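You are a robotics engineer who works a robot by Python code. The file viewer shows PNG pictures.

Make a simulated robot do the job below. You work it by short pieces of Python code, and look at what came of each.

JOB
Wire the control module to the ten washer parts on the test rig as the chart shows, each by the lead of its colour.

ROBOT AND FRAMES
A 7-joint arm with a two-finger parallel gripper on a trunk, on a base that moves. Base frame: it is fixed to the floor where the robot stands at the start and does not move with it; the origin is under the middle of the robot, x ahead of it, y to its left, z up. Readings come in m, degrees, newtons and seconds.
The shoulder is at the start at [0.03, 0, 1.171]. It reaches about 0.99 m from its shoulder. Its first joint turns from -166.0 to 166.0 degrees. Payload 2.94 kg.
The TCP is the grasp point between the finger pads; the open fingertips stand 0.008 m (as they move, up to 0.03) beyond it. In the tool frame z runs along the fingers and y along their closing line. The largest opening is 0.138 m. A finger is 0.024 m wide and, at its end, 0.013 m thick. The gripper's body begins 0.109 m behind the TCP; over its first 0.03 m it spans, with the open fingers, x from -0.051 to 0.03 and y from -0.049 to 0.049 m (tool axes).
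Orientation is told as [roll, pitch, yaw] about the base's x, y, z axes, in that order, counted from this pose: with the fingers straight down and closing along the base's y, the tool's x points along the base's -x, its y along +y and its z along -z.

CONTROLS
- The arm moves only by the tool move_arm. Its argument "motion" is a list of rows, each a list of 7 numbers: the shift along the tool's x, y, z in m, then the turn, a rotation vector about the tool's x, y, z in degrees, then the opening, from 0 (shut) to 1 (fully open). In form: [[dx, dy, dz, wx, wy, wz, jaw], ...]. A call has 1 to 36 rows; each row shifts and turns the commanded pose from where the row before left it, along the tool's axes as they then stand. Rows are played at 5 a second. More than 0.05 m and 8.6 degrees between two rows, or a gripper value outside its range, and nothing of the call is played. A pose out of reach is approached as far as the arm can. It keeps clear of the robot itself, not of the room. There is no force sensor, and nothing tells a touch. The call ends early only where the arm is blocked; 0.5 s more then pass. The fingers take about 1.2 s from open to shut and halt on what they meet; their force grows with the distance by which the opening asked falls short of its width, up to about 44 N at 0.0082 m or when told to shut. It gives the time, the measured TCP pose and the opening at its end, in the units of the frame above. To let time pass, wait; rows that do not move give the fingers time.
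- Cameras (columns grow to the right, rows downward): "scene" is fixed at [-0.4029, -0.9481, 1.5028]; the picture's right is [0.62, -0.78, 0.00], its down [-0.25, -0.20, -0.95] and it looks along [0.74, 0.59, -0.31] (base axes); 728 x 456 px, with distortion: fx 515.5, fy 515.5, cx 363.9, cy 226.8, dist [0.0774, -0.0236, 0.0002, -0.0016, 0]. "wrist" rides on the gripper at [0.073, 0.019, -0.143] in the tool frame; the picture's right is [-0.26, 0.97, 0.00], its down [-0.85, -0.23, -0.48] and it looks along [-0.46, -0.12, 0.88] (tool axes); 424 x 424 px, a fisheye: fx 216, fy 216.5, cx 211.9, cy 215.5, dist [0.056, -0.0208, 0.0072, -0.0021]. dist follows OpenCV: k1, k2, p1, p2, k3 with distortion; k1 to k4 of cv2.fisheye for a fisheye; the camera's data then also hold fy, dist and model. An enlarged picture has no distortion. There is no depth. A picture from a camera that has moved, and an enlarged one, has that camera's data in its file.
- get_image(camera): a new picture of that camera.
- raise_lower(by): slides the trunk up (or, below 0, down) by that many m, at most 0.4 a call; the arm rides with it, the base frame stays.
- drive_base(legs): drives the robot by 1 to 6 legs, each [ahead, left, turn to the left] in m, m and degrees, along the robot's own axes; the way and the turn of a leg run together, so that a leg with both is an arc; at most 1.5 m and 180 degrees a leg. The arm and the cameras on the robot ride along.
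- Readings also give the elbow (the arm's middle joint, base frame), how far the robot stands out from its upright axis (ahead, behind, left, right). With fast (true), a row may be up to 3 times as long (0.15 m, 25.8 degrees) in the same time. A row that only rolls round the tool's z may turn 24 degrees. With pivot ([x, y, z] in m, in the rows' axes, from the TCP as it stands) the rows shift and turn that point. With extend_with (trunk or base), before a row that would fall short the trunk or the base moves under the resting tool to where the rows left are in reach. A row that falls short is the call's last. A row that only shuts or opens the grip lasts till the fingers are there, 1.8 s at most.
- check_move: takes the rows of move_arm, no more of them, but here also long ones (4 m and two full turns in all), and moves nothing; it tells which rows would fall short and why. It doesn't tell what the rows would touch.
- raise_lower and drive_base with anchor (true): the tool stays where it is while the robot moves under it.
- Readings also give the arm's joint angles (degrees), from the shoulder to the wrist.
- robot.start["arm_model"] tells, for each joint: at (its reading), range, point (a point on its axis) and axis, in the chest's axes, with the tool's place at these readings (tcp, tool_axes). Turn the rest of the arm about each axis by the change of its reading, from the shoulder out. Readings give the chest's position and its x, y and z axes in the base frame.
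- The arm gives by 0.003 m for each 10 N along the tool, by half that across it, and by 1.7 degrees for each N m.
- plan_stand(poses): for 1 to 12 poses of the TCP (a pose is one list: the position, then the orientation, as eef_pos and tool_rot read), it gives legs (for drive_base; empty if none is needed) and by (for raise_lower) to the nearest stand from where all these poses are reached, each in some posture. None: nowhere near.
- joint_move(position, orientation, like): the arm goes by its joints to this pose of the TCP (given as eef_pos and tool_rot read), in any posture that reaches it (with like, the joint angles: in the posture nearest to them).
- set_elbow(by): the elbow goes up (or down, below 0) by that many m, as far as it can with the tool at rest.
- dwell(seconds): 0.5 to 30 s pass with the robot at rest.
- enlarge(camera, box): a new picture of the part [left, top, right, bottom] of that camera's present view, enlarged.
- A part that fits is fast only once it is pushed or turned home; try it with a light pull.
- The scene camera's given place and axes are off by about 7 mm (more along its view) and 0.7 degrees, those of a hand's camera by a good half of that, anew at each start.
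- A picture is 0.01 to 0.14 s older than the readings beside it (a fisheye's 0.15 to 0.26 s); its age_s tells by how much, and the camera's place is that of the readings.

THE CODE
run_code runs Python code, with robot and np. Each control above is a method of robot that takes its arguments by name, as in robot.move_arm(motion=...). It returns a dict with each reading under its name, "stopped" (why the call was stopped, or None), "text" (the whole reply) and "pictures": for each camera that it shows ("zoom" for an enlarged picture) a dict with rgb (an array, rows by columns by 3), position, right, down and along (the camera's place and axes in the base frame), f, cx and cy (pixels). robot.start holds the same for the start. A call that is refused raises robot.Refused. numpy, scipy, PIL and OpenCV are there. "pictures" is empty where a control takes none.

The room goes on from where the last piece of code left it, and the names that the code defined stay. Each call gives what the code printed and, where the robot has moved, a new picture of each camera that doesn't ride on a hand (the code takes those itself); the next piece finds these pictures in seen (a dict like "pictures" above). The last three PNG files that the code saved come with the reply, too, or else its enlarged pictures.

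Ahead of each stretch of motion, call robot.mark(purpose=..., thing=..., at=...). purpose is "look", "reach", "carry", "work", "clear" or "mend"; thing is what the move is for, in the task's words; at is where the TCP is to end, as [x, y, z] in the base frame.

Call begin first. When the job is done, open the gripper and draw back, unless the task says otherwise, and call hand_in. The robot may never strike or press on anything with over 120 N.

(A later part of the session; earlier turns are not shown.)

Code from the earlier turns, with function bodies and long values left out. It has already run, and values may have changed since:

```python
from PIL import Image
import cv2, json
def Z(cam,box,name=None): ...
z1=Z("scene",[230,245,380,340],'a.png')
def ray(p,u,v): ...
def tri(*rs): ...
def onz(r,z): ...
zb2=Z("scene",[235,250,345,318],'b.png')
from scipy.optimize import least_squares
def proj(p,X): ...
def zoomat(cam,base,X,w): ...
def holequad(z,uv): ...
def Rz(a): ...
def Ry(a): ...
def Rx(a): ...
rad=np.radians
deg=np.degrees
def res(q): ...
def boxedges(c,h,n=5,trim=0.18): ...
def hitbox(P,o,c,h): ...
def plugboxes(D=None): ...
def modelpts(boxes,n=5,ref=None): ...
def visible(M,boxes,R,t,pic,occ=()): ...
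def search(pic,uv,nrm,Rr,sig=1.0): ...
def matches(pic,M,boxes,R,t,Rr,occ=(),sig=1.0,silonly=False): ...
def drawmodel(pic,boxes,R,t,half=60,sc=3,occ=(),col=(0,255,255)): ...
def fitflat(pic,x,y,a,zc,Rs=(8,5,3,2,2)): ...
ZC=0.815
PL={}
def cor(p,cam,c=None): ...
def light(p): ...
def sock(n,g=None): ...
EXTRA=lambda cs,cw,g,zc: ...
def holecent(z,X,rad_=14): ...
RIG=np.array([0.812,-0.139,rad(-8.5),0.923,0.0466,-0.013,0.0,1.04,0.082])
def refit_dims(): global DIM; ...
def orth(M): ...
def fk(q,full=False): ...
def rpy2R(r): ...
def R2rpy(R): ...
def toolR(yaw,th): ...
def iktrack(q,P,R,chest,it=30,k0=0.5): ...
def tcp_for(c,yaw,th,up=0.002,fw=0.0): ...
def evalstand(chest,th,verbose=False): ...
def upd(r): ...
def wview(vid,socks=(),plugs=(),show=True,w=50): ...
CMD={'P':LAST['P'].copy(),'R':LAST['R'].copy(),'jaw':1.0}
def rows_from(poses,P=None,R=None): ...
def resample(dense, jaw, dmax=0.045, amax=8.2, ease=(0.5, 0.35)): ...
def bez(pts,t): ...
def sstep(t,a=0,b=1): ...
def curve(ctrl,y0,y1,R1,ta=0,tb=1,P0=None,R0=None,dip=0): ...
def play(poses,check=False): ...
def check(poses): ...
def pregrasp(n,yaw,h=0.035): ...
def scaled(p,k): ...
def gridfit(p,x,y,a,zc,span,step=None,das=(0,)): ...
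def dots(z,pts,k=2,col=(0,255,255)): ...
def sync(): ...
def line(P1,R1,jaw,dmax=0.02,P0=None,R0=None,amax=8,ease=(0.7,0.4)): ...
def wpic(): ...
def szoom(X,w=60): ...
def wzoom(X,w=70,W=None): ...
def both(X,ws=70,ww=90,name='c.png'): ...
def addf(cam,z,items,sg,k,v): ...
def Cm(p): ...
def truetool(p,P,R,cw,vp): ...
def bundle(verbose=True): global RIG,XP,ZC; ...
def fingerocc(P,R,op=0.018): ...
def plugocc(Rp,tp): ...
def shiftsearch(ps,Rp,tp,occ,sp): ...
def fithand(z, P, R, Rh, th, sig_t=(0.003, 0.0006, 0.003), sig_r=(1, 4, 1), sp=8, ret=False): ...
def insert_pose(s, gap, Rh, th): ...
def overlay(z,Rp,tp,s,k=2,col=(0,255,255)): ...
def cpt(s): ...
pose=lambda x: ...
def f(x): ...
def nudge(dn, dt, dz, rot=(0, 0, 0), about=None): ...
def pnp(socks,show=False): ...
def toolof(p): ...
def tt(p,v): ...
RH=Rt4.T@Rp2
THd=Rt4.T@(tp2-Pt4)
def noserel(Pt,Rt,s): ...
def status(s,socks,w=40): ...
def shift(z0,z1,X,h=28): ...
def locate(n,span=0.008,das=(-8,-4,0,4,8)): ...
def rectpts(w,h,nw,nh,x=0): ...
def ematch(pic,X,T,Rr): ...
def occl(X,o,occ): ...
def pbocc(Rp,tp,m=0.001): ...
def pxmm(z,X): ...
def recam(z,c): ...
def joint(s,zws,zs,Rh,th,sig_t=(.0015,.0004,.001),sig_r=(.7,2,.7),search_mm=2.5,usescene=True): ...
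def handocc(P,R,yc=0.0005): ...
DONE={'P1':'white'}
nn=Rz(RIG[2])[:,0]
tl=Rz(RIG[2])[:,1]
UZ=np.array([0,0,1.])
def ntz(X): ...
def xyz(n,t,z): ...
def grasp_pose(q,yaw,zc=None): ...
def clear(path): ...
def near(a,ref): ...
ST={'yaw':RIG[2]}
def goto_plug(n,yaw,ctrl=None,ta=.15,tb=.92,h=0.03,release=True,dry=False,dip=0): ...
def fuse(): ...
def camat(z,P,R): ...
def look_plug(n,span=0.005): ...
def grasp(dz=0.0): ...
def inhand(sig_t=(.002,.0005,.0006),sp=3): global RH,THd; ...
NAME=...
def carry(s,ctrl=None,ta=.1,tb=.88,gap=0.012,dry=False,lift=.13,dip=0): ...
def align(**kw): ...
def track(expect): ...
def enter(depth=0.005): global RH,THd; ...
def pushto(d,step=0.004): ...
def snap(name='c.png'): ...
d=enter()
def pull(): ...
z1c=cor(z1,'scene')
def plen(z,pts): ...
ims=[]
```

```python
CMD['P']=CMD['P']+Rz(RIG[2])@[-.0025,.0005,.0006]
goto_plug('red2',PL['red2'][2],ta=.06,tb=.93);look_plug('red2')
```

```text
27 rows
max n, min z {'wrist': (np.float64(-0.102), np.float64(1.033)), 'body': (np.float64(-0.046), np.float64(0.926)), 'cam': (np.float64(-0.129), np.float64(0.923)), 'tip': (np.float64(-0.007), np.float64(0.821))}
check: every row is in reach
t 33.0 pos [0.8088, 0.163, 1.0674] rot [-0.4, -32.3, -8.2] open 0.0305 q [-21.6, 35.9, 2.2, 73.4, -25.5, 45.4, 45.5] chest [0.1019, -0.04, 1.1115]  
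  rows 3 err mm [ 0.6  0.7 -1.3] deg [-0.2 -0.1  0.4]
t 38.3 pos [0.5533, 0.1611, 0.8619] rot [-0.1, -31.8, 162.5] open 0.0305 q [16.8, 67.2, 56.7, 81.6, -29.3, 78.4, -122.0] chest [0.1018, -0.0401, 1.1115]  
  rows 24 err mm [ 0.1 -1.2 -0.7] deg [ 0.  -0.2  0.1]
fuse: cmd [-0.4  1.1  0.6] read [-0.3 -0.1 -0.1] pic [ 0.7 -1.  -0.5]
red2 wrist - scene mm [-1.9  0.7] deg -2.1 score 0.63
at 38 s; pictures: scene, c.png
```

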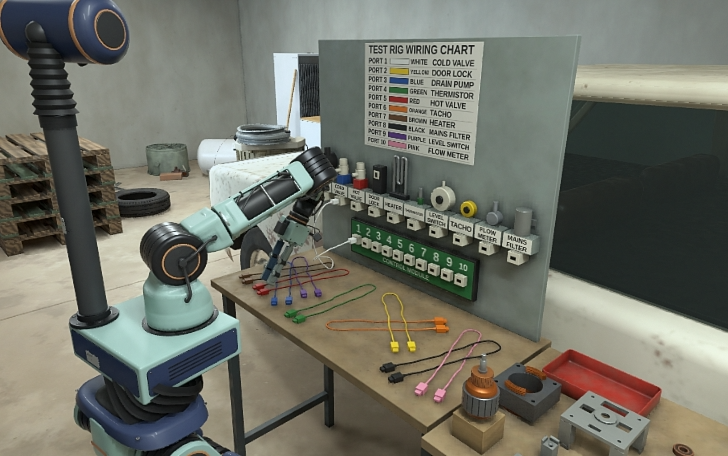

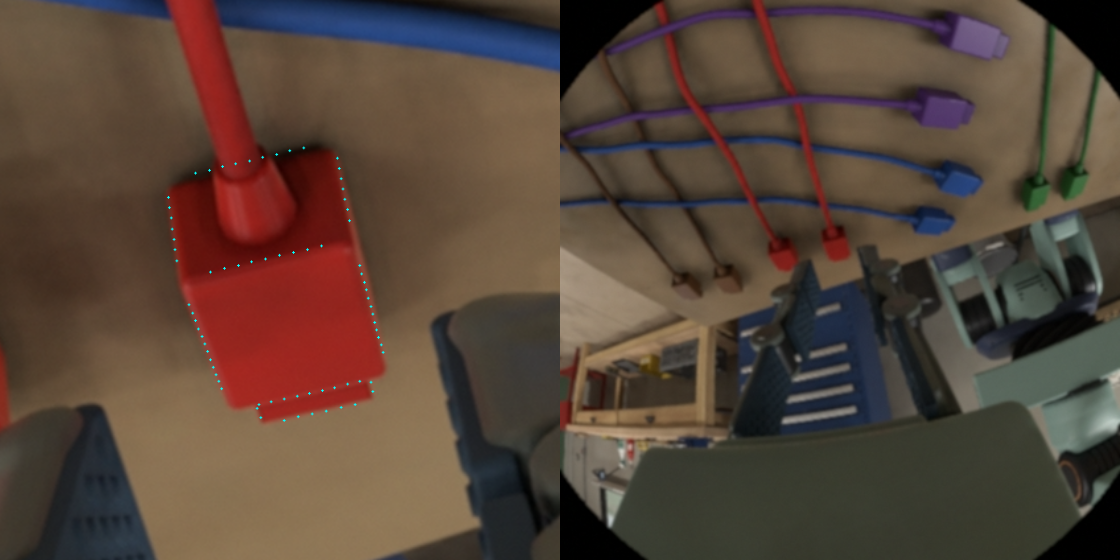

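```python
a=Z('wrist',[90,0,230,140])['rgb'];b=Z('wrist',[10,40,150,180])['rgb'];Image.fromarray((255*(np.hstack([a,b])/255.)**.7).astype(np.uint8)).resize((1400,700)).save('c.png')
Image.fromarray(cv2.resize(zb2['rgb'][20:280,230:650],None,fx=3,fy=3,interpolation=cv2.INTER_CUBIC)).save('b.png')
```

```text
at 38 s; pictures: c.png, b.png
```

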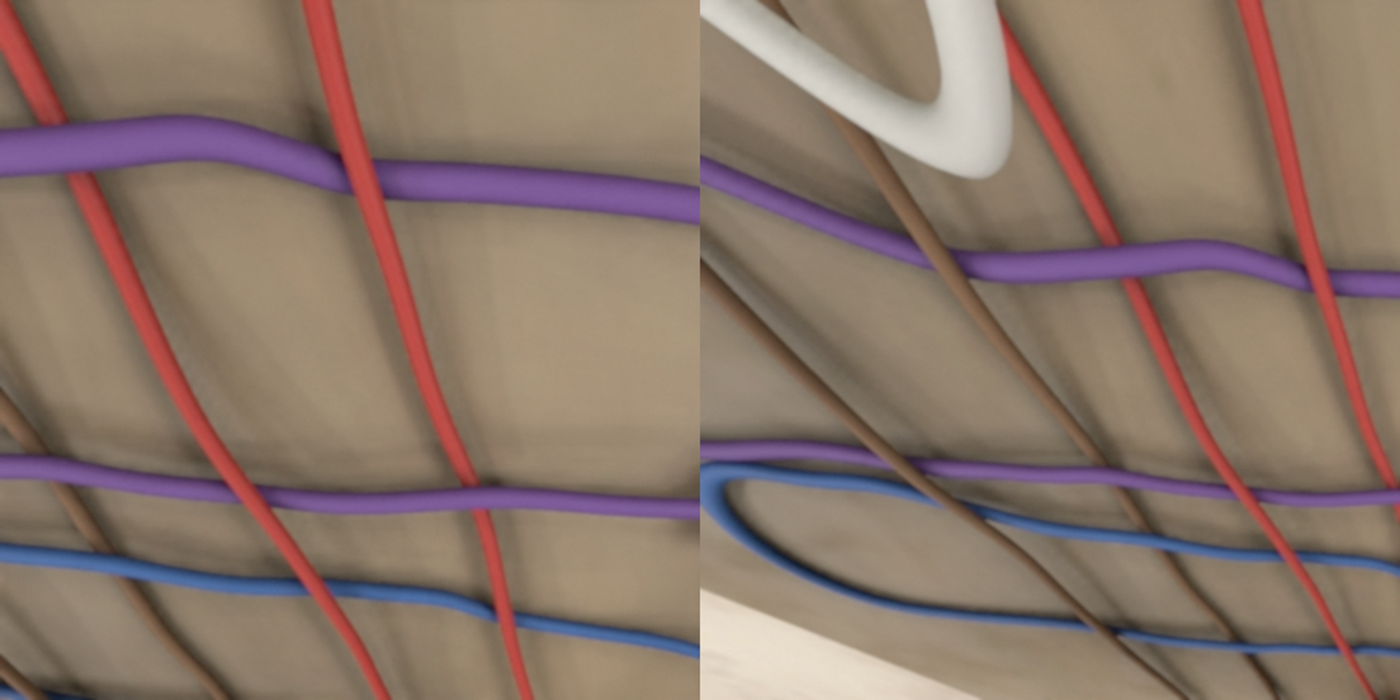

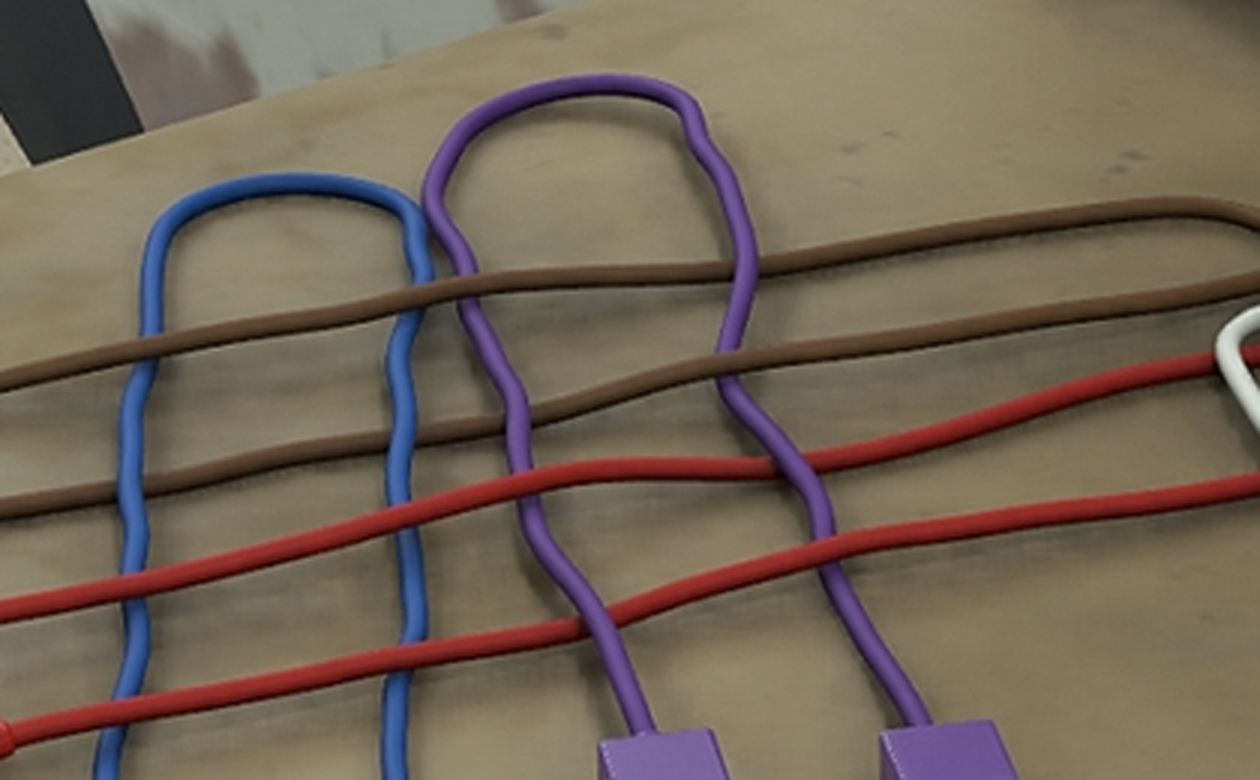

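```python
grasp()
def plugc(): return CMD['P']+CMD['R']@THd
def sweep(pts,yaw1=None,dmax=0.02,s=None,ta=0,tb=1):
    # bezier of plug-centre points
    y1=ST['yaw'] if yaw1 is None else yaw1;R1=Rz(y1-ST['yaw'])@CMD['R'];c0=plugc()
    dense=[(c-R@THd,R) for c,R in curve(pts,ST['yaw'],y1,R1,ta,tb,P0=c0)]
    path=resample(dense,0.0,dmax,8.2,ease=(.5,.5));print(len(path),'rows');clear(path);r=check(path);assert 'every row is in reach' in r['text']
    if s: robot.mark(purpose="carry",thing=ST['plug'][:-1]+" lead's plug to "+NAME[s],at=insert_pose(s,0.012,RH,THd)[0].tolist())
    play(path);ST['yaw']=y1
def over(box=[225,200,425,340],name='c.png'): Image.fromarray(Z('scene',box)['rgb']).save(name)
c=plugc()
sweep([c+[0,0,.05],[.505,.10,ZC+.04],[.505,.0,ZC+.04],[.53,-.06,ZC+.05]],s='P5')
over([235,230,385,335])
```

```text
t 40.0 pos [0.5497, 0.1632, 0.8325] rot [0.0, -31.9, 160.3] open 0.0179 q [17.0, 69.0, 55.0, 83.4, -30.0, 74.1, -120.7] chest [0.1018, -0.0401, 1.1115]  
  rows 4 err mm [2.8 0.4 0.3] deg [-0.  -0.1  0. ]
in hand [ 19.5   0.2 -26.2] [-0.   1.3  0.2]
14 rows
max n, min z {'wrist': (np.float64(-0.072), np.float64(1.013)), 'body': (np.float64(-0.142), np.float64(0.905)), 'cam': (np.float64(-0.1), np.float64(0.902)), 'tip': (np.float64(-0.259), np.float64(0.8))}
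check: every row is in reach
t 43.2 pos [0.5489, -0.0669, 0.8829] rot [0.0, -31.9, 160.3] open 0.0179 q [41.8, 61.2, 55.1, 87.8, -32.2, 84.6, -139.8] chest [0.1014, -0.0412, 1.108]  
  rows 14 err mm [ 0.5 -0.5  0.6] deg [-0.  -0.1  0. ]
at 43 s; pictures: scene, b.png, c.png
```

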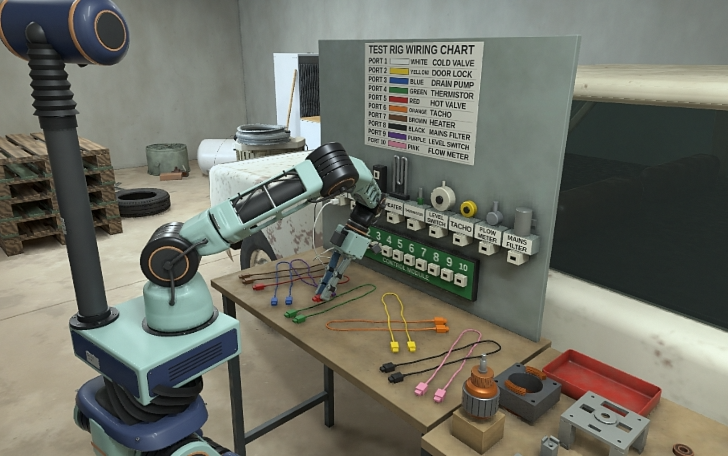

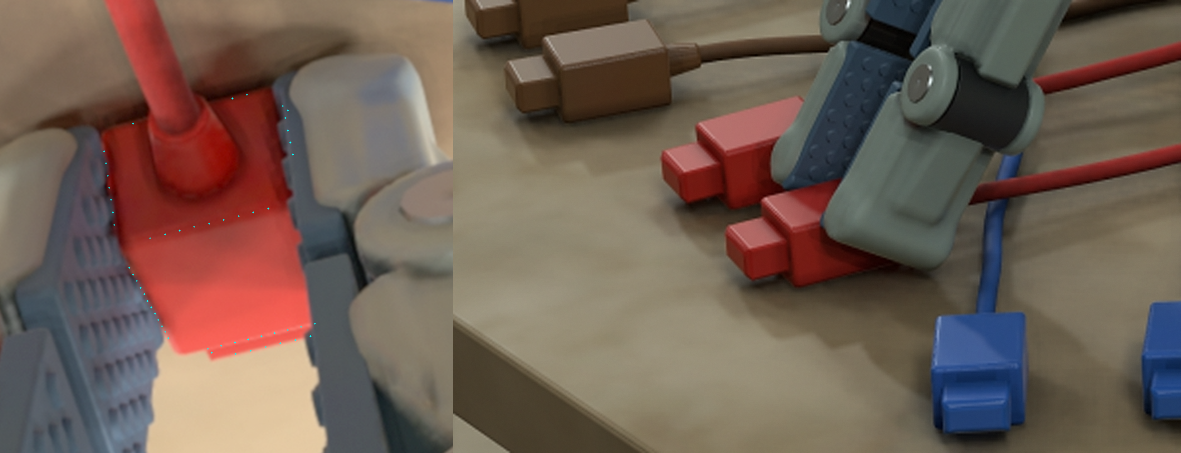

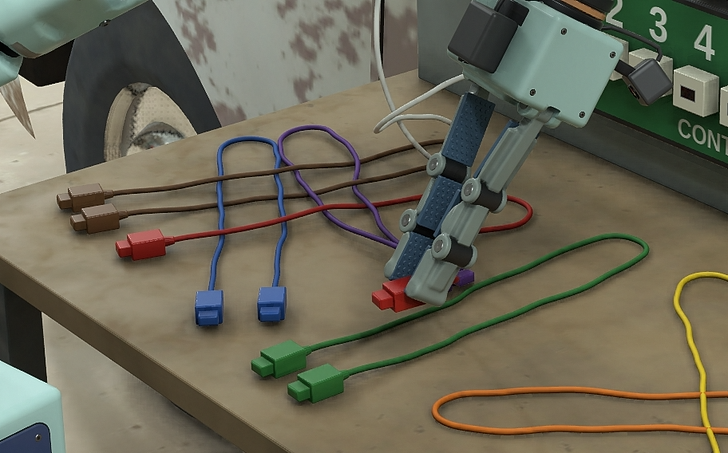

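```python
def wsave(name='b.png',k=2):
    W=robot.get_image(camera='wrist')['pictures']['wrist'];Image.fromarray((255*(cv2.resize(W['rgb'],None,fx=k,fy=k,interpolation=cv2.INTER_CUBIC)/255.)**.8).astype(np.uint8)).save(name)
wsave()
Image.fromarray(szoom(np.array([.64,.02,.82]),70)['rgb']).save('c.png')
Image.fromarray(cv2.resize(Z('wrist',[20,10,220,210])['rgb'],None,fx=2,fy=2)).save('a.png')
```

```text
at 43 s; pictures: b.png, c.png, a.png
```

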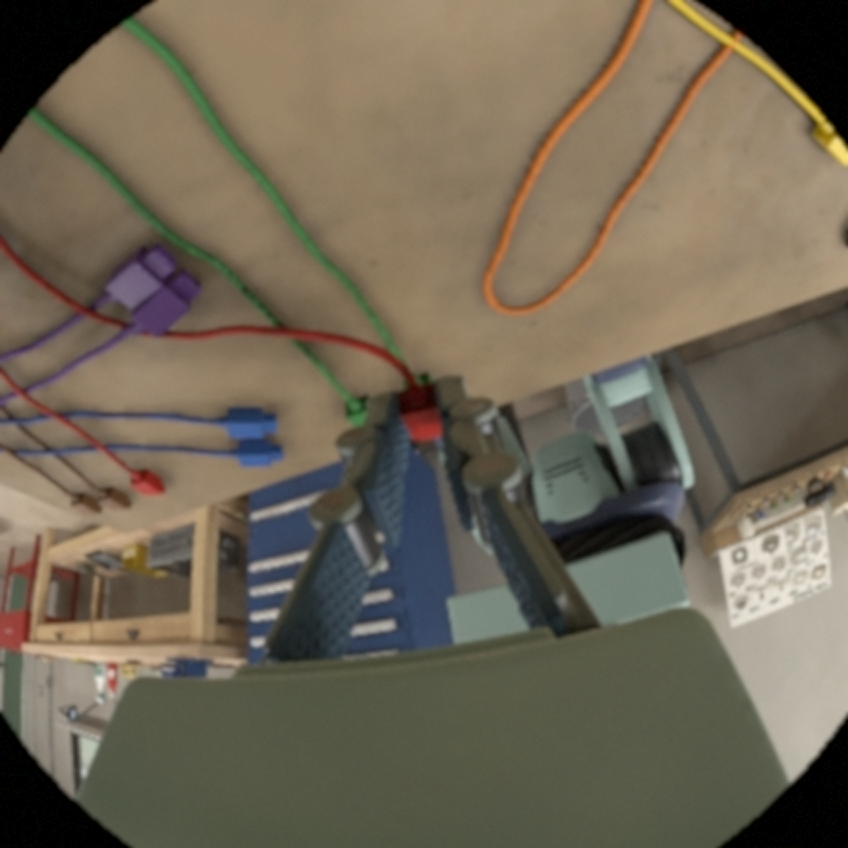

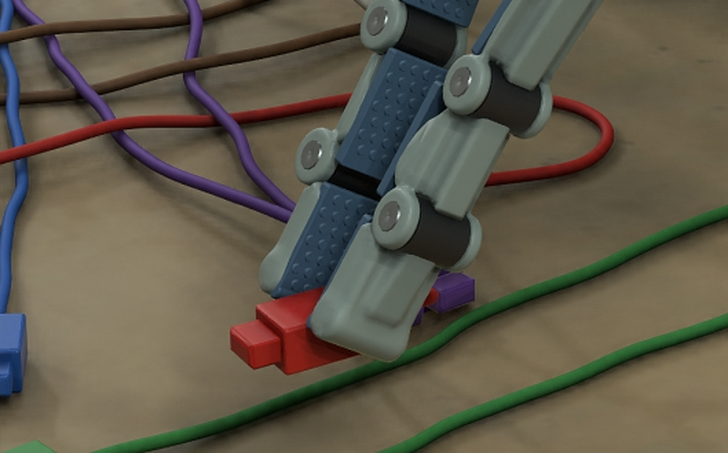

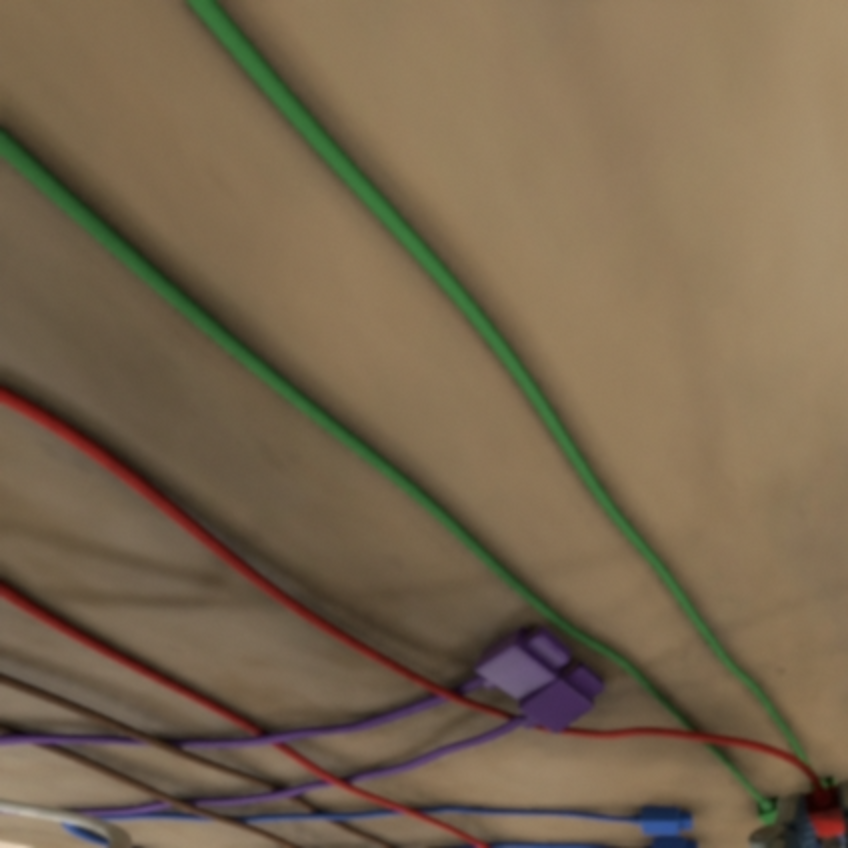

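```python
W=wpic();zz=cor(Z('wrist',[40,110,115,185]),'wrist');Image.fromarray((255*(cv2.resize(zz['rgb'],None,fx=2,fy=2,interpolation=cv2.INTER_CUBIC)/255.)**.75).astype(np.uint8)).save('a.png')
for uv in [(66,143),(80,155),(76,166),(20,128),(5,185),(38,215),(30,195)]: print(uv,onz(ray(W,*uv),ZC))
print(plugc())
```

```text
(66, 143) [0.6495 0.0149 0.8061]
(80, 155) [0.6311 0.0185 0.8061]
(76, 166) [0.6264 0.0347 0.8061]
(20, 128) [0.6944 0.0296 0.8061]
(5, 185) [0.6835 0.1274 0.8061]
(38, 215) [0.6235 0.1623 0.8061]
(30, 195) [0.6488 0.1226 0.8061]
[ 0.53   -0.06    0.8561]
at 43 s; pictures: a.png
```

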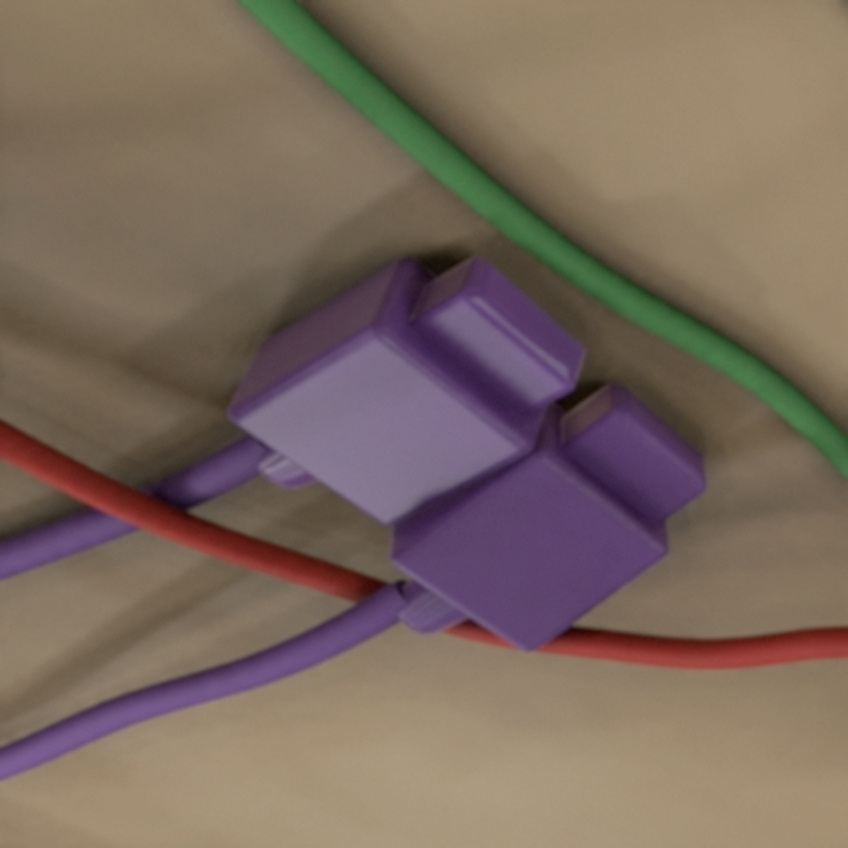

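```python
Pi,Ri=insert_pose('P5',0.012,RH,THd)
J=carry('P5',ctrl=[CMD['P']+[.02,-.06,.0],Pi-nn*.16-tl*.03-UZ*.03,Pi-nn*.06],ta=0.0,tb=.8)
over([235,230,385,335],'b.png')
```

```text
25 rows 160 -> -9
max n, min z {'wrist': (np.float64(-0.072), np.float64(1.053)), 'body': (np.float64(-0.059), np.float64(0.946)), 'cam': (np.float64(-0.102), np.float64(0.942)), 'tip': (np.float64(-0.017), np.float64(0.84))}
check: every row is in reach
t 48.7 pos [0.7679, -0.1022, 0.9293] rot [-0.1, -33.6, -9.5] open 0.0179 q [-7.6, 34.7, -15.5, 103.6, 28.2, 10.2, -19.4] chest [0.101, -0.0403, 1.1114]  
  rows 25 err mm [ 1.3  1.4 -0.7] deg [-0.2 -0.3 -0.1]
P5 nose mm [-12.33   0.94   0.58] ang [-0.4  0.   0.6] | v [-0.8 -0.3 -1.9] [ 0.1   0.02 -0.32] | hand [-0.6 -0.3  0.2] [-0.   0.3  0.6] n [('s', 18), ('s', 77), ('s', 95), ('p', 28), ('q', 16)]
  true-cmd [0.2 1.2 0.3] in hand [ 18.9  -0.1 -25.9]
at 49 s; pictures: scene, c.png, b.png
```

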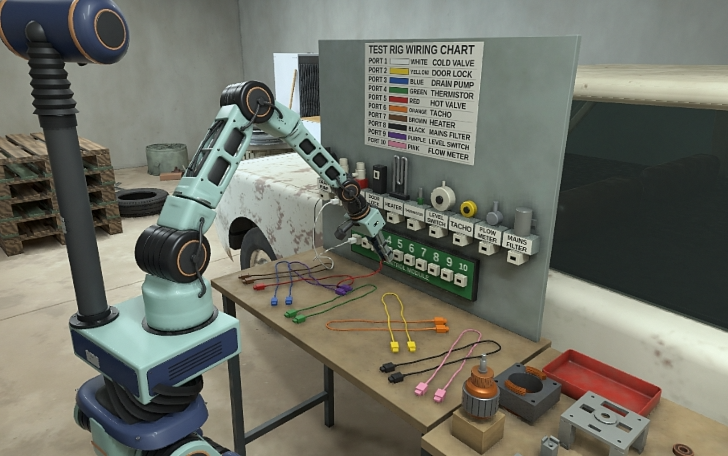

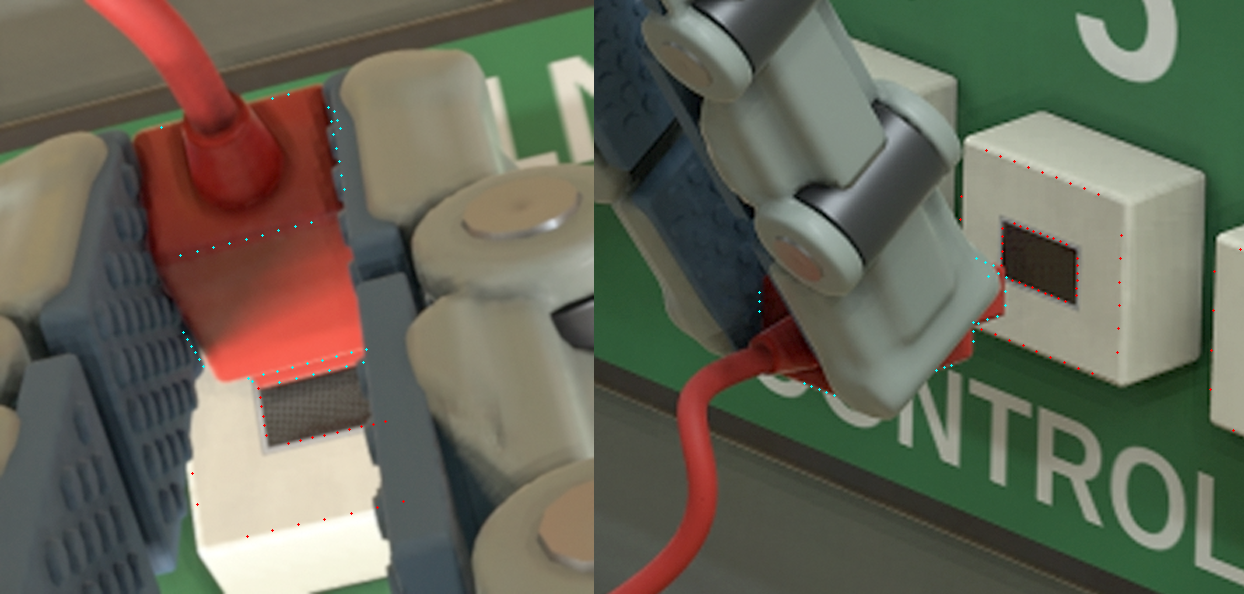

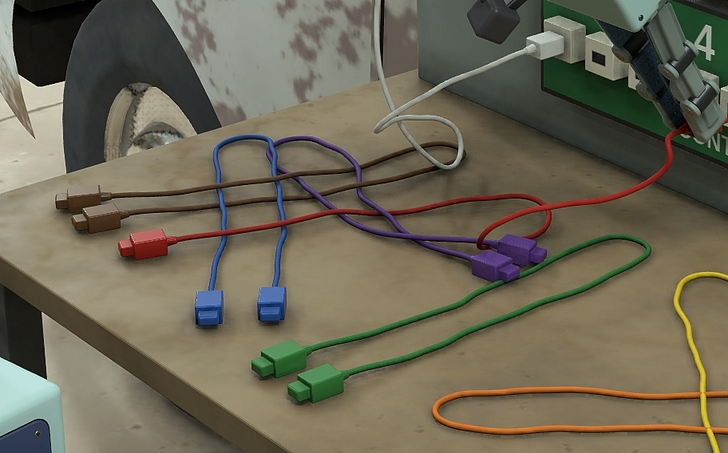

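```python
def seat():
    d=enter()
    if d<0.0016: snap('b.png');print('  did not enter');return False
    d=pushto(0.015)
    if d<0.0074: d=pushto(0.0175)
    snap('b.png')
    if d<0.0072: print('  not home');return False
    return pull()>0.0072
seat()
Image.fromarray(szoom(np.array([.68,.03,.82]),80)['rgb']).save('c.png');wsave('a.png')
```

```text
t 50.0 pos [0.7829, -0.1063, 0.9308] rot [0.5, -32.8, -10.2] open 0.0179 q [-7.8, 36.9, -16.6, 99.5, 28.0, 13.4, -18.2] chest [0.1007, -0.0402, 1.1114]  
  rows 5 err mm [-0.7  0.9  1.3] deg [0.2 0.5 0. ]
  depth 1.6 mm, height 0.4 mm (match 0.99), commanded 5.0
t 50.7 pos [0.7898, -0.1063, 0.9287] rot [0.5, -32.6, -10.3] open 0.0179 q [-7.8, 37.9, -16.9, 97.6, 27.9, 14.7, -17.8] chest [0.1004, -0.0391, 1.1106]  
  rows 3 err mm [-3.7  2.5 -0.8] deg [ 0.2  0.7 -0.1]
  depth 7.6 mm, height 0.4 mm (match 0.99), commanded 15.0
t 51.4 pos [0.7894, -0.1062, 0.9283] rot [0.4, -33.2, -10.1] open 0.0179 q [-7.3, 37.2, -16.1, 99.0, 28.0, 12.9, -18.4] chest [0.1015, -0.0398, 1.1118]  
  rows 2 err mm [ 4.8  1.1 -1.2] deg [0.  0.1 0.1]
  depth 8.3 mm, height -0.2 mm (match 0.99), commanded 6.0
  holds
at 51 s; pictures: scene, b.png, c.png, a.png
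```

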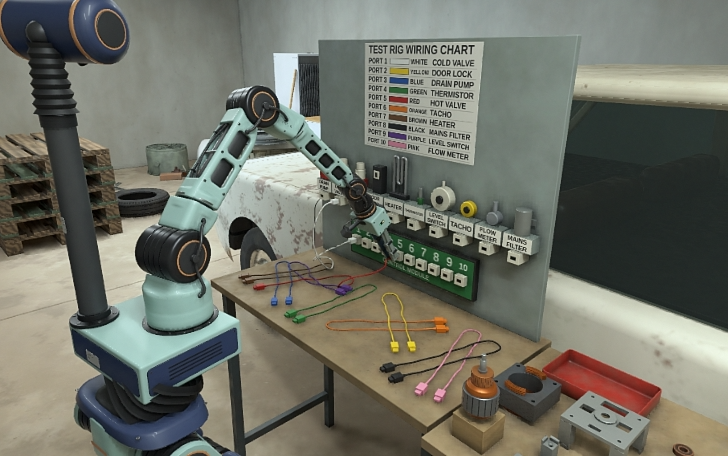

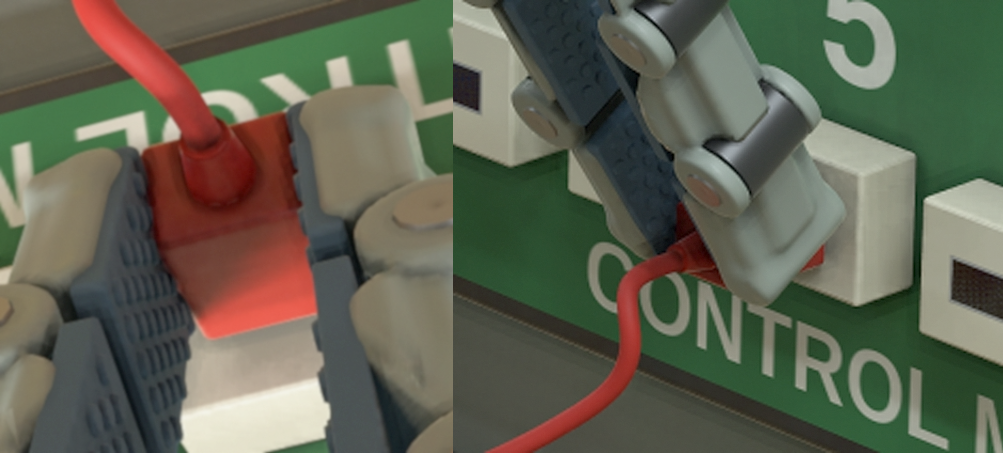

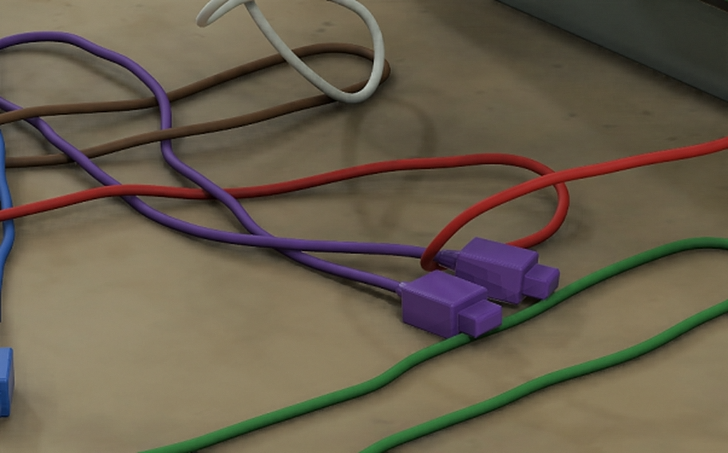

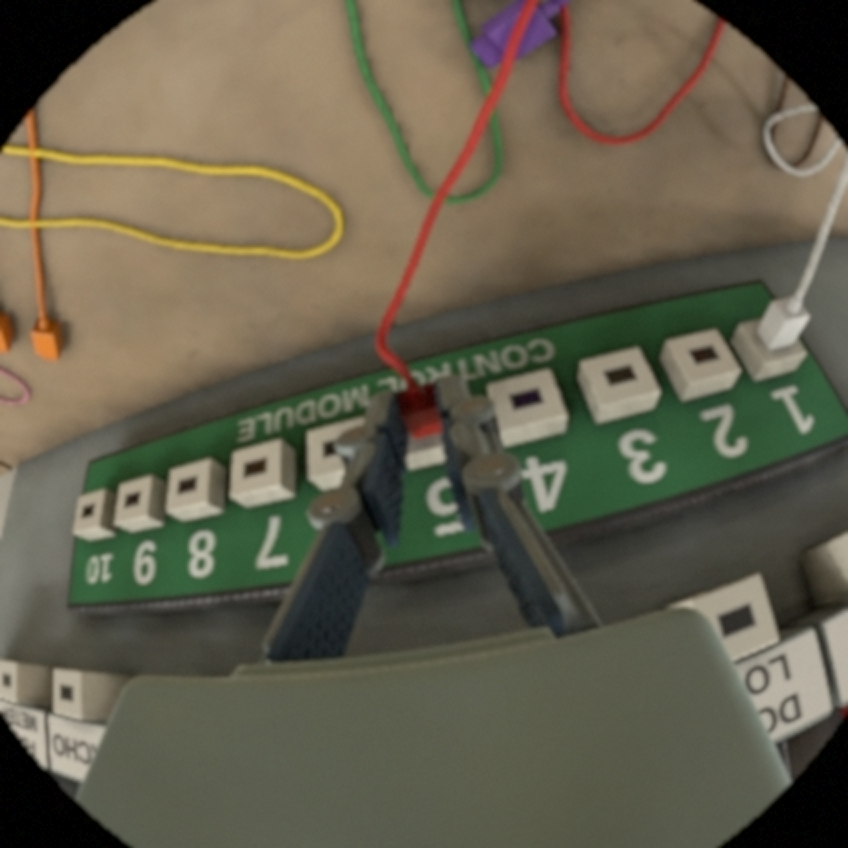

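```python
q,sc,im=locate('red1',0.03,(-12,-8,-4,0,4,8,12));Image.fromarray(im).save('b.png');PL['red1']=q
assert sc>0.55
goto_plug('red1',near(PL['red1'][2],rad(160)),ta=.12,tb=.93);look_plug('red1')
```

```text
red1 moved mm [ 0.1 -3.3] deg -14.3 score 0.66
26 rows
max n, min z {'wrist': (np.float64(-0.101), np.float64(1.033)), 'body': (np.float64(-0.04), np.float64(0.926)), 'cam': (np.float64(-0.133), np.float64(0.923)), 'tip': (np.float64(0.002), np.float64(0.821))}
check: every row is in reach
t 52.6 pos [0.774, -0.1056, 0.9496] rot [0.4, -33.5, -10.1] open 0.0311 q [-8.8, 33.6, -17.6, 101.9, 27.2, 13.7, -17.7] chest [0.102, -0.0409, 1.1097]  
  rows 3 err mm [ 1.3 -0.3  1.8] deg [-0.  -0.2  0.1]
t 57.6 pos [0.5687, 0.1936, 0.8626] rot [-0.3, -32.1, 151.6] open 0.0311 q [9.0, 60.5, 42.2, 80.2, -12.0, 70.6, -122.9] chest [0.1024, -0.0409, 1.1096]  
  rows 23 err mm [ 1.6  0.3 -0. ] deg [ 0.3 -0.   0.4]
fuse: cmd [-1.  -0.1  0.3] read [0.7 0.2 0.3] pic [ 0.3 -0.1 -0.6]
red1 wrist - scene mm [-0.9 -1.6] deg -1.3 score 0.52
at 58 s; pictures: scene, b.png, c.png
```

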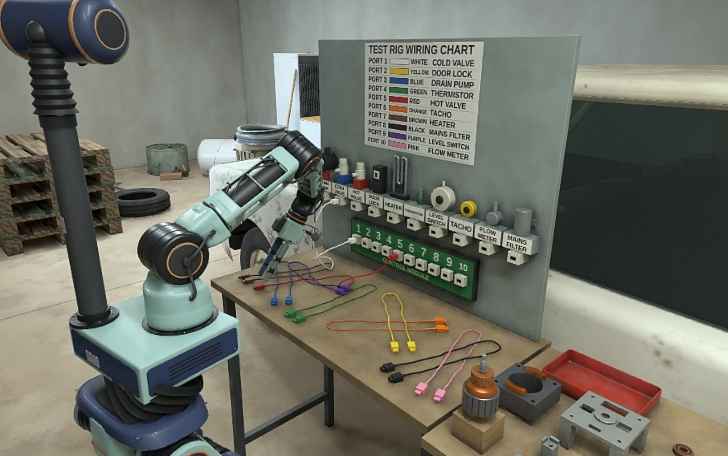

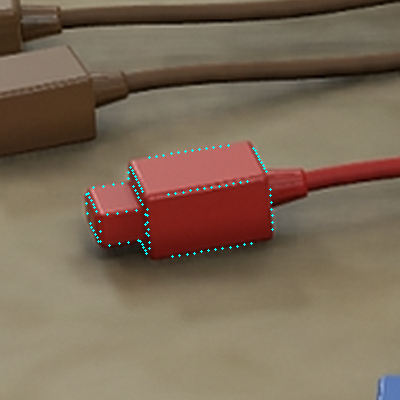

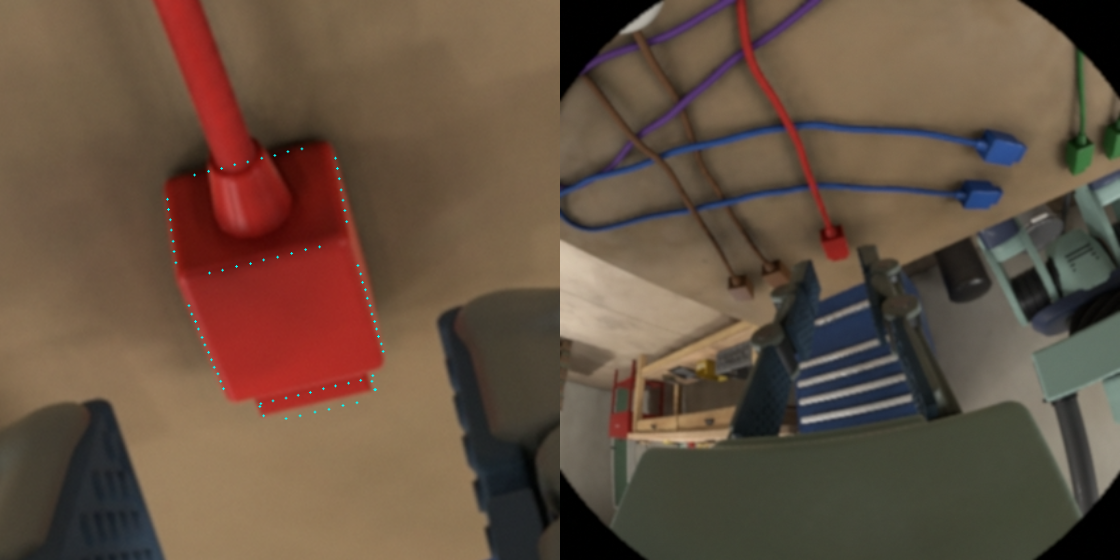

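```python
def feat(rgb,sig=1.0):
    s=np.sqrt(rgb.astype(np.float32)+8)*16;m=s.mean(2,keepdims=True);c=(s-m)*(160/np.maximum(m,70))
    return cv2.GaussianBlur((m*0.75+c*1.5).astype(np.float32),(0,0),sig)
def search(pic,uv,nrm,Rr,sig=1.0):
    if '_sf' not in pic: pic['_sf']=feat(pic['rgb'],sig)
    im=pic['_sf']; s=np.arange(-Rr-1,Rr+1.01,0.5)
    if len(uv)==0: return np.zeros(0),np.zeros(0)
    pts=(uv[:,None,:]+s[None,:,None]*nrm[:,None,:]).astype(np.float32)
    pr=cv2.remap(im,pts[...,0],pts[...,1],cv2.INTER_LINEAR,borderMode=cv2.BORDER_REPLICATE)
    g=np.linalg.norm(pr[:,2:]-pr[:,:-2],axis=2); s=s[1:-1]
    gw=g*np.exp(-0.5*(s/(Rr*0.9))**2); i=np.clip(gw[:,1:-1].argmax(1)+1,1,len(s)-2); r=np.arange(len(i))
    a,b,c=g[r,i-1],g[r,i],g[r,i+1]; den=a-2*b+c
    off=np.where(den<-1e-6,np.clip(0.5*(a-c)/np.minimum(den,-1e-6),-1,1),0)
    return s[i]+0.5*off,b
def edgescore(ps,Xs,Ts,dd,wt):
    im=feat(ps['rgb']);gx=cv2.Sobel(im,-1,1,0)/8;gy=cv2.Sobel(im,-1,0,1)/8
    uv=proj(ps,Xs);tg=proj(ps,Xs+Ts*1e-4)-uv;tg/=np.linalg.norm(tg,axis=1)[:,None]+1e-12;out=[]
    for k in range(0,len(dd),20000):
        pts=(uv[None]+dd[k:k+20000,None]).astype(np.float32)
        g=np.linalg.norm(cv2.remap(gx,pts[...,0],pts[...,1],cv2.INTER_LINEAR)*(-tg[None,:,1:2])+cv2.remap(gy,pts[...,0],pts[...,1],cv2.INTER_LINEAR)*tg[None,:,0:1],axis=2)
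        out.append((np.sqrt(g)*wt).mean(1))
    return np.concatenate(out)
def gridfit(p,x,y,a,zc,span,step=None,das=(0,)):
    B=plugboxes();M=modelpts(B);X=np.array([x,y,zc]);s=pxmm(p,X);ps=scaled(p,min(1,2.5/s));best=[];sp=int(span*1e3*min(s,2.5))+1
    dd=np.array([(i,j) for i in range(-sp,sp+1) for j in range(-sp,sp+1)],np.float32)
    for da in das:
        R=Rz(a+rad(da));v,sil=visible(M,B,R,X,ps);sc=edgescore(ps,M[0][v]@R.T+X,M[1][v]@R.T,dd,np.where(sil[v],1,.7));k=sc.argmax()
        Y=onz(ray(ps,*(proj(ps,X)[0]+dd[k])),zc);best.append((sc[k],Y[0],Y[1],a+rad(da)))
    best.sort(reverse=True)
    return fitflat(ps,*best[0][1:],zc,Rs=(3,2,2))
def shiftsearch(ps,Rp,tp,occ,sp):
    B=plugboxes();M=modelpts(B);v,sil=visible(M,B,Rp,tp,ps,occ);dd=np.array([(i,j) for i in range(-2,3) for j in range(-sp,sp+1)],np.float32)
    k=edgescore(ps,M[0][v]@Rp.T+tp,M[1][v]@Rp.T,dd,1).argmax();o,d=ray(ps,*(proj(ps,tp)[0]+dd[k]));return o+d*np.linalg.norm(tp-o)
def look_plug(n,span=0.005,refuse=True,das=(-3,0,3)):
    W=camat(fuse() if refuse else robot.get_image(camera='wrist')['pictures']['wrist'],CMD['P'],CMD['R']);X=np.r_[PL[n][:2],ZC];z=camat(zoomat('wrist',W,X,80),CMD['P'],CMD['R'])
    q,sc=gridfit(z,*PL[n],ZC,span,das=das);print(n,'wrist - scene mm',np.round(Rz(-q[2])[:2,:2]@(q[:2]-PL[n][:2])*1e3,1),'deg',round(deg(q[2]-PL[n][2]),1),'score',round(sc,2))
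    im=cv2.resize(drawmodel(z,plugboxes(),Rz(q[2]),np.r_[q[:2],ZC],150,2),(560,560));Image.fromarray(np.hstack([im,cv2.resize(W['rgb'],(560,560))])).save('c.png');ST['q']=q;return q,sc
look_plug('red1',refuse=False)
HOLD=np.array([.0168,.0005,-.0265])
grasp()
J=carry('U3',ta=.05,tb=.85)
over([235,200,415,335],'a.png')
```

```text
red1 wrist - scene mm [-1.6 -1.6] deg -1.6 score 0.61
t 59.3 pos [0.5623, 0.1981, 0.8319] rot [0.2, -31.8, 149.2] open 0.0182 q [8.7, 62.4, 41.0, 82.1, -12.4, 66.0, -121.5] chest [0.1024, -0.041, 1.1096]  
  rows 4 err mm [ 0.8  0.4 -0.3] deg [-0.2 -0.1 -0.1]
in hand [ 17.4   0.3 -26.6] [-0.3  1.9  0.2]
23 rows 149 -> -9
max n, min z {'wrist': (np.float64(-0.109), np.float64(1.016)), 'body': (np.float64(-0.068), np.float64(0.909)), 'cam': (np.float64(-0.141), np.float64(0.906)), 'tip': (np.float64(-0.025), np.float64(0.804))}
check: every row is in reach
t 64.4 pos [0.7872, 0.0819, 1.0497] rot [0.2, -34.0, -9.7] open 0.0184 q [-26.8, 29.1, -14.7, 89.6, -13.0, 31.4, 34.7] chest [0.1023, -0.0409, 1.1096]  
  rows 23 err mm [-1.1  1.1 -0.5] deg [-0.1 -0.1 -0.1]
U3 nose mm [-14.53  -0.17   0.91] ang [-0.1 -0.2  0.1] | v [-1.1 -0.7 -1.5] [ 0.03 -0.12  0.11] | hand [-0.5  0.3  0.2] [0.  0.1 0.3] n [('s', 20), ('s', 59), ('s', 15), ('p', 34), ('q', 18)]
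  true-cmd [-2.1 -0.4  0.5] in hand [ 16.9   0.6 -26.3]
at 64 s; pictures: scene, b.png, c.png, a.png
```

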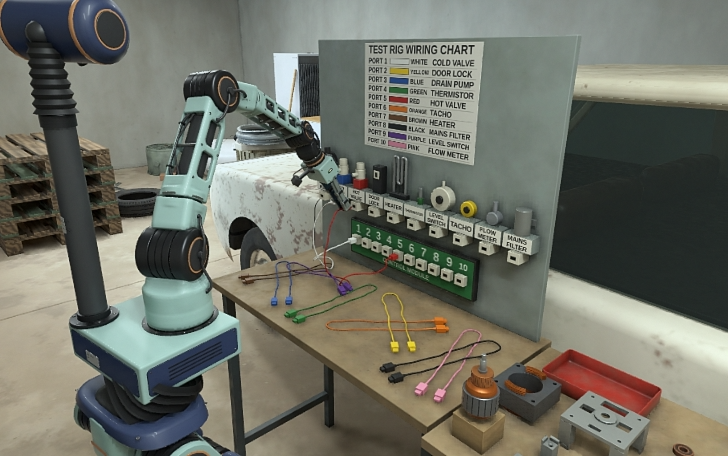

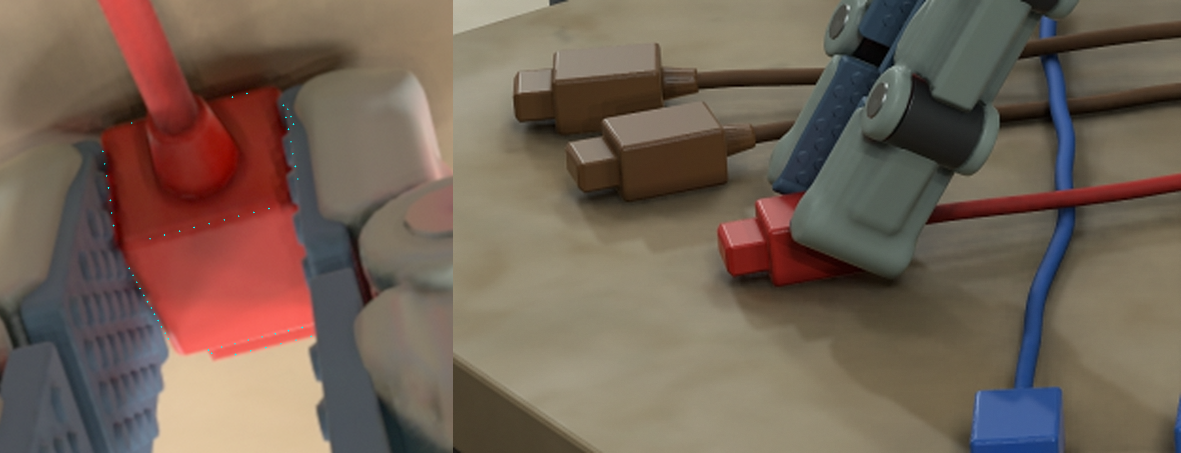

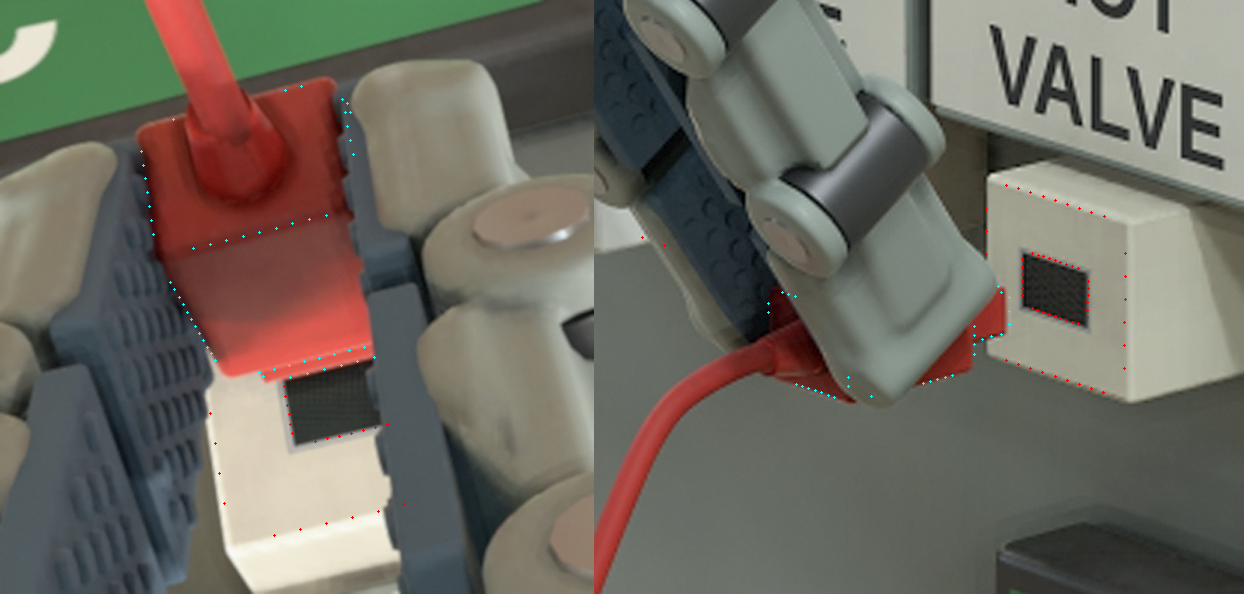

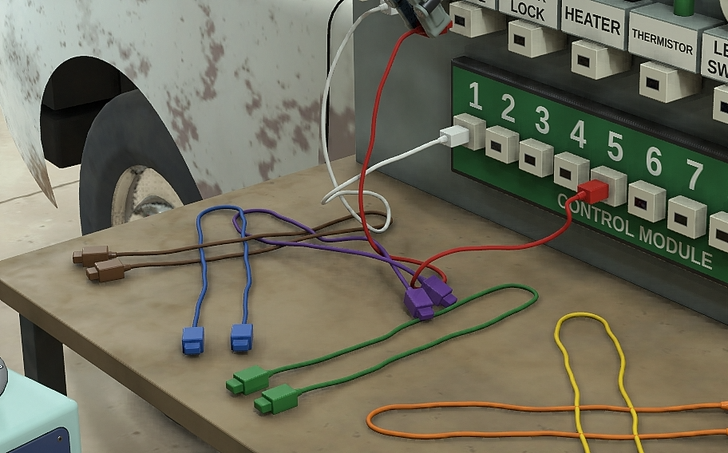

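```python
seat()
Image.fromarray(szoom(np.array([.66,.10,.82]),90)['rgb']).save('c.png');wsave('a.png')
```

```text
t 65.7 pos [0.8045, 0.0796, 1.0505] rot [0.1, -33.4, -9.6] open 0.0184 q [-24.3, 31.9, -13.1, 84.7, -11.3, 33.9, 32.3] chest [0.1019, -0.041, 1.1095]  
  rows 5 err mm [-3.1  1.7  1.2] deg [-0.2  0.4 -0. ]
  depth 2.8 mm, height 0.5 mm (match 0.99), commanded 5.0
t 66.5 pos [0.8118, 0.0776, 1.0492] rot [0.1, -33.1, -9.6] open 0.0178 q [-23.3, 33.1, -12.5, 82.6, -10.6, 35.0, 31.3] chest [0.1003, -0.0398, 1.1118]  
  rows 3 err mm [-5.7  1.4 -0.1] deg [-0.2  0.7 -0. ]
  depth 9.4 mm, height 0.7 mm (match 0.99), commanded 15.0
t 67.1 pos [0.8114, 0.0776, 1.0487] rot [0.2, -33.9, -9.7] open 0.0178 q [-24.2, 32.4, -13.2, 84.2, -11.4, 33.3, 32.3] chest [0.1019, -0.0396, 1.1104]  
  rows 2 err mm [ 2.8 -0.1 -0.6] deg [-0.2 -0.1 -0. ]
  depth 9.1 mm, height 0.2 mm (match 0.99), commanded 6.0
  holds
at 67 s; pictures: scene, b.png, c.png, a.png
```

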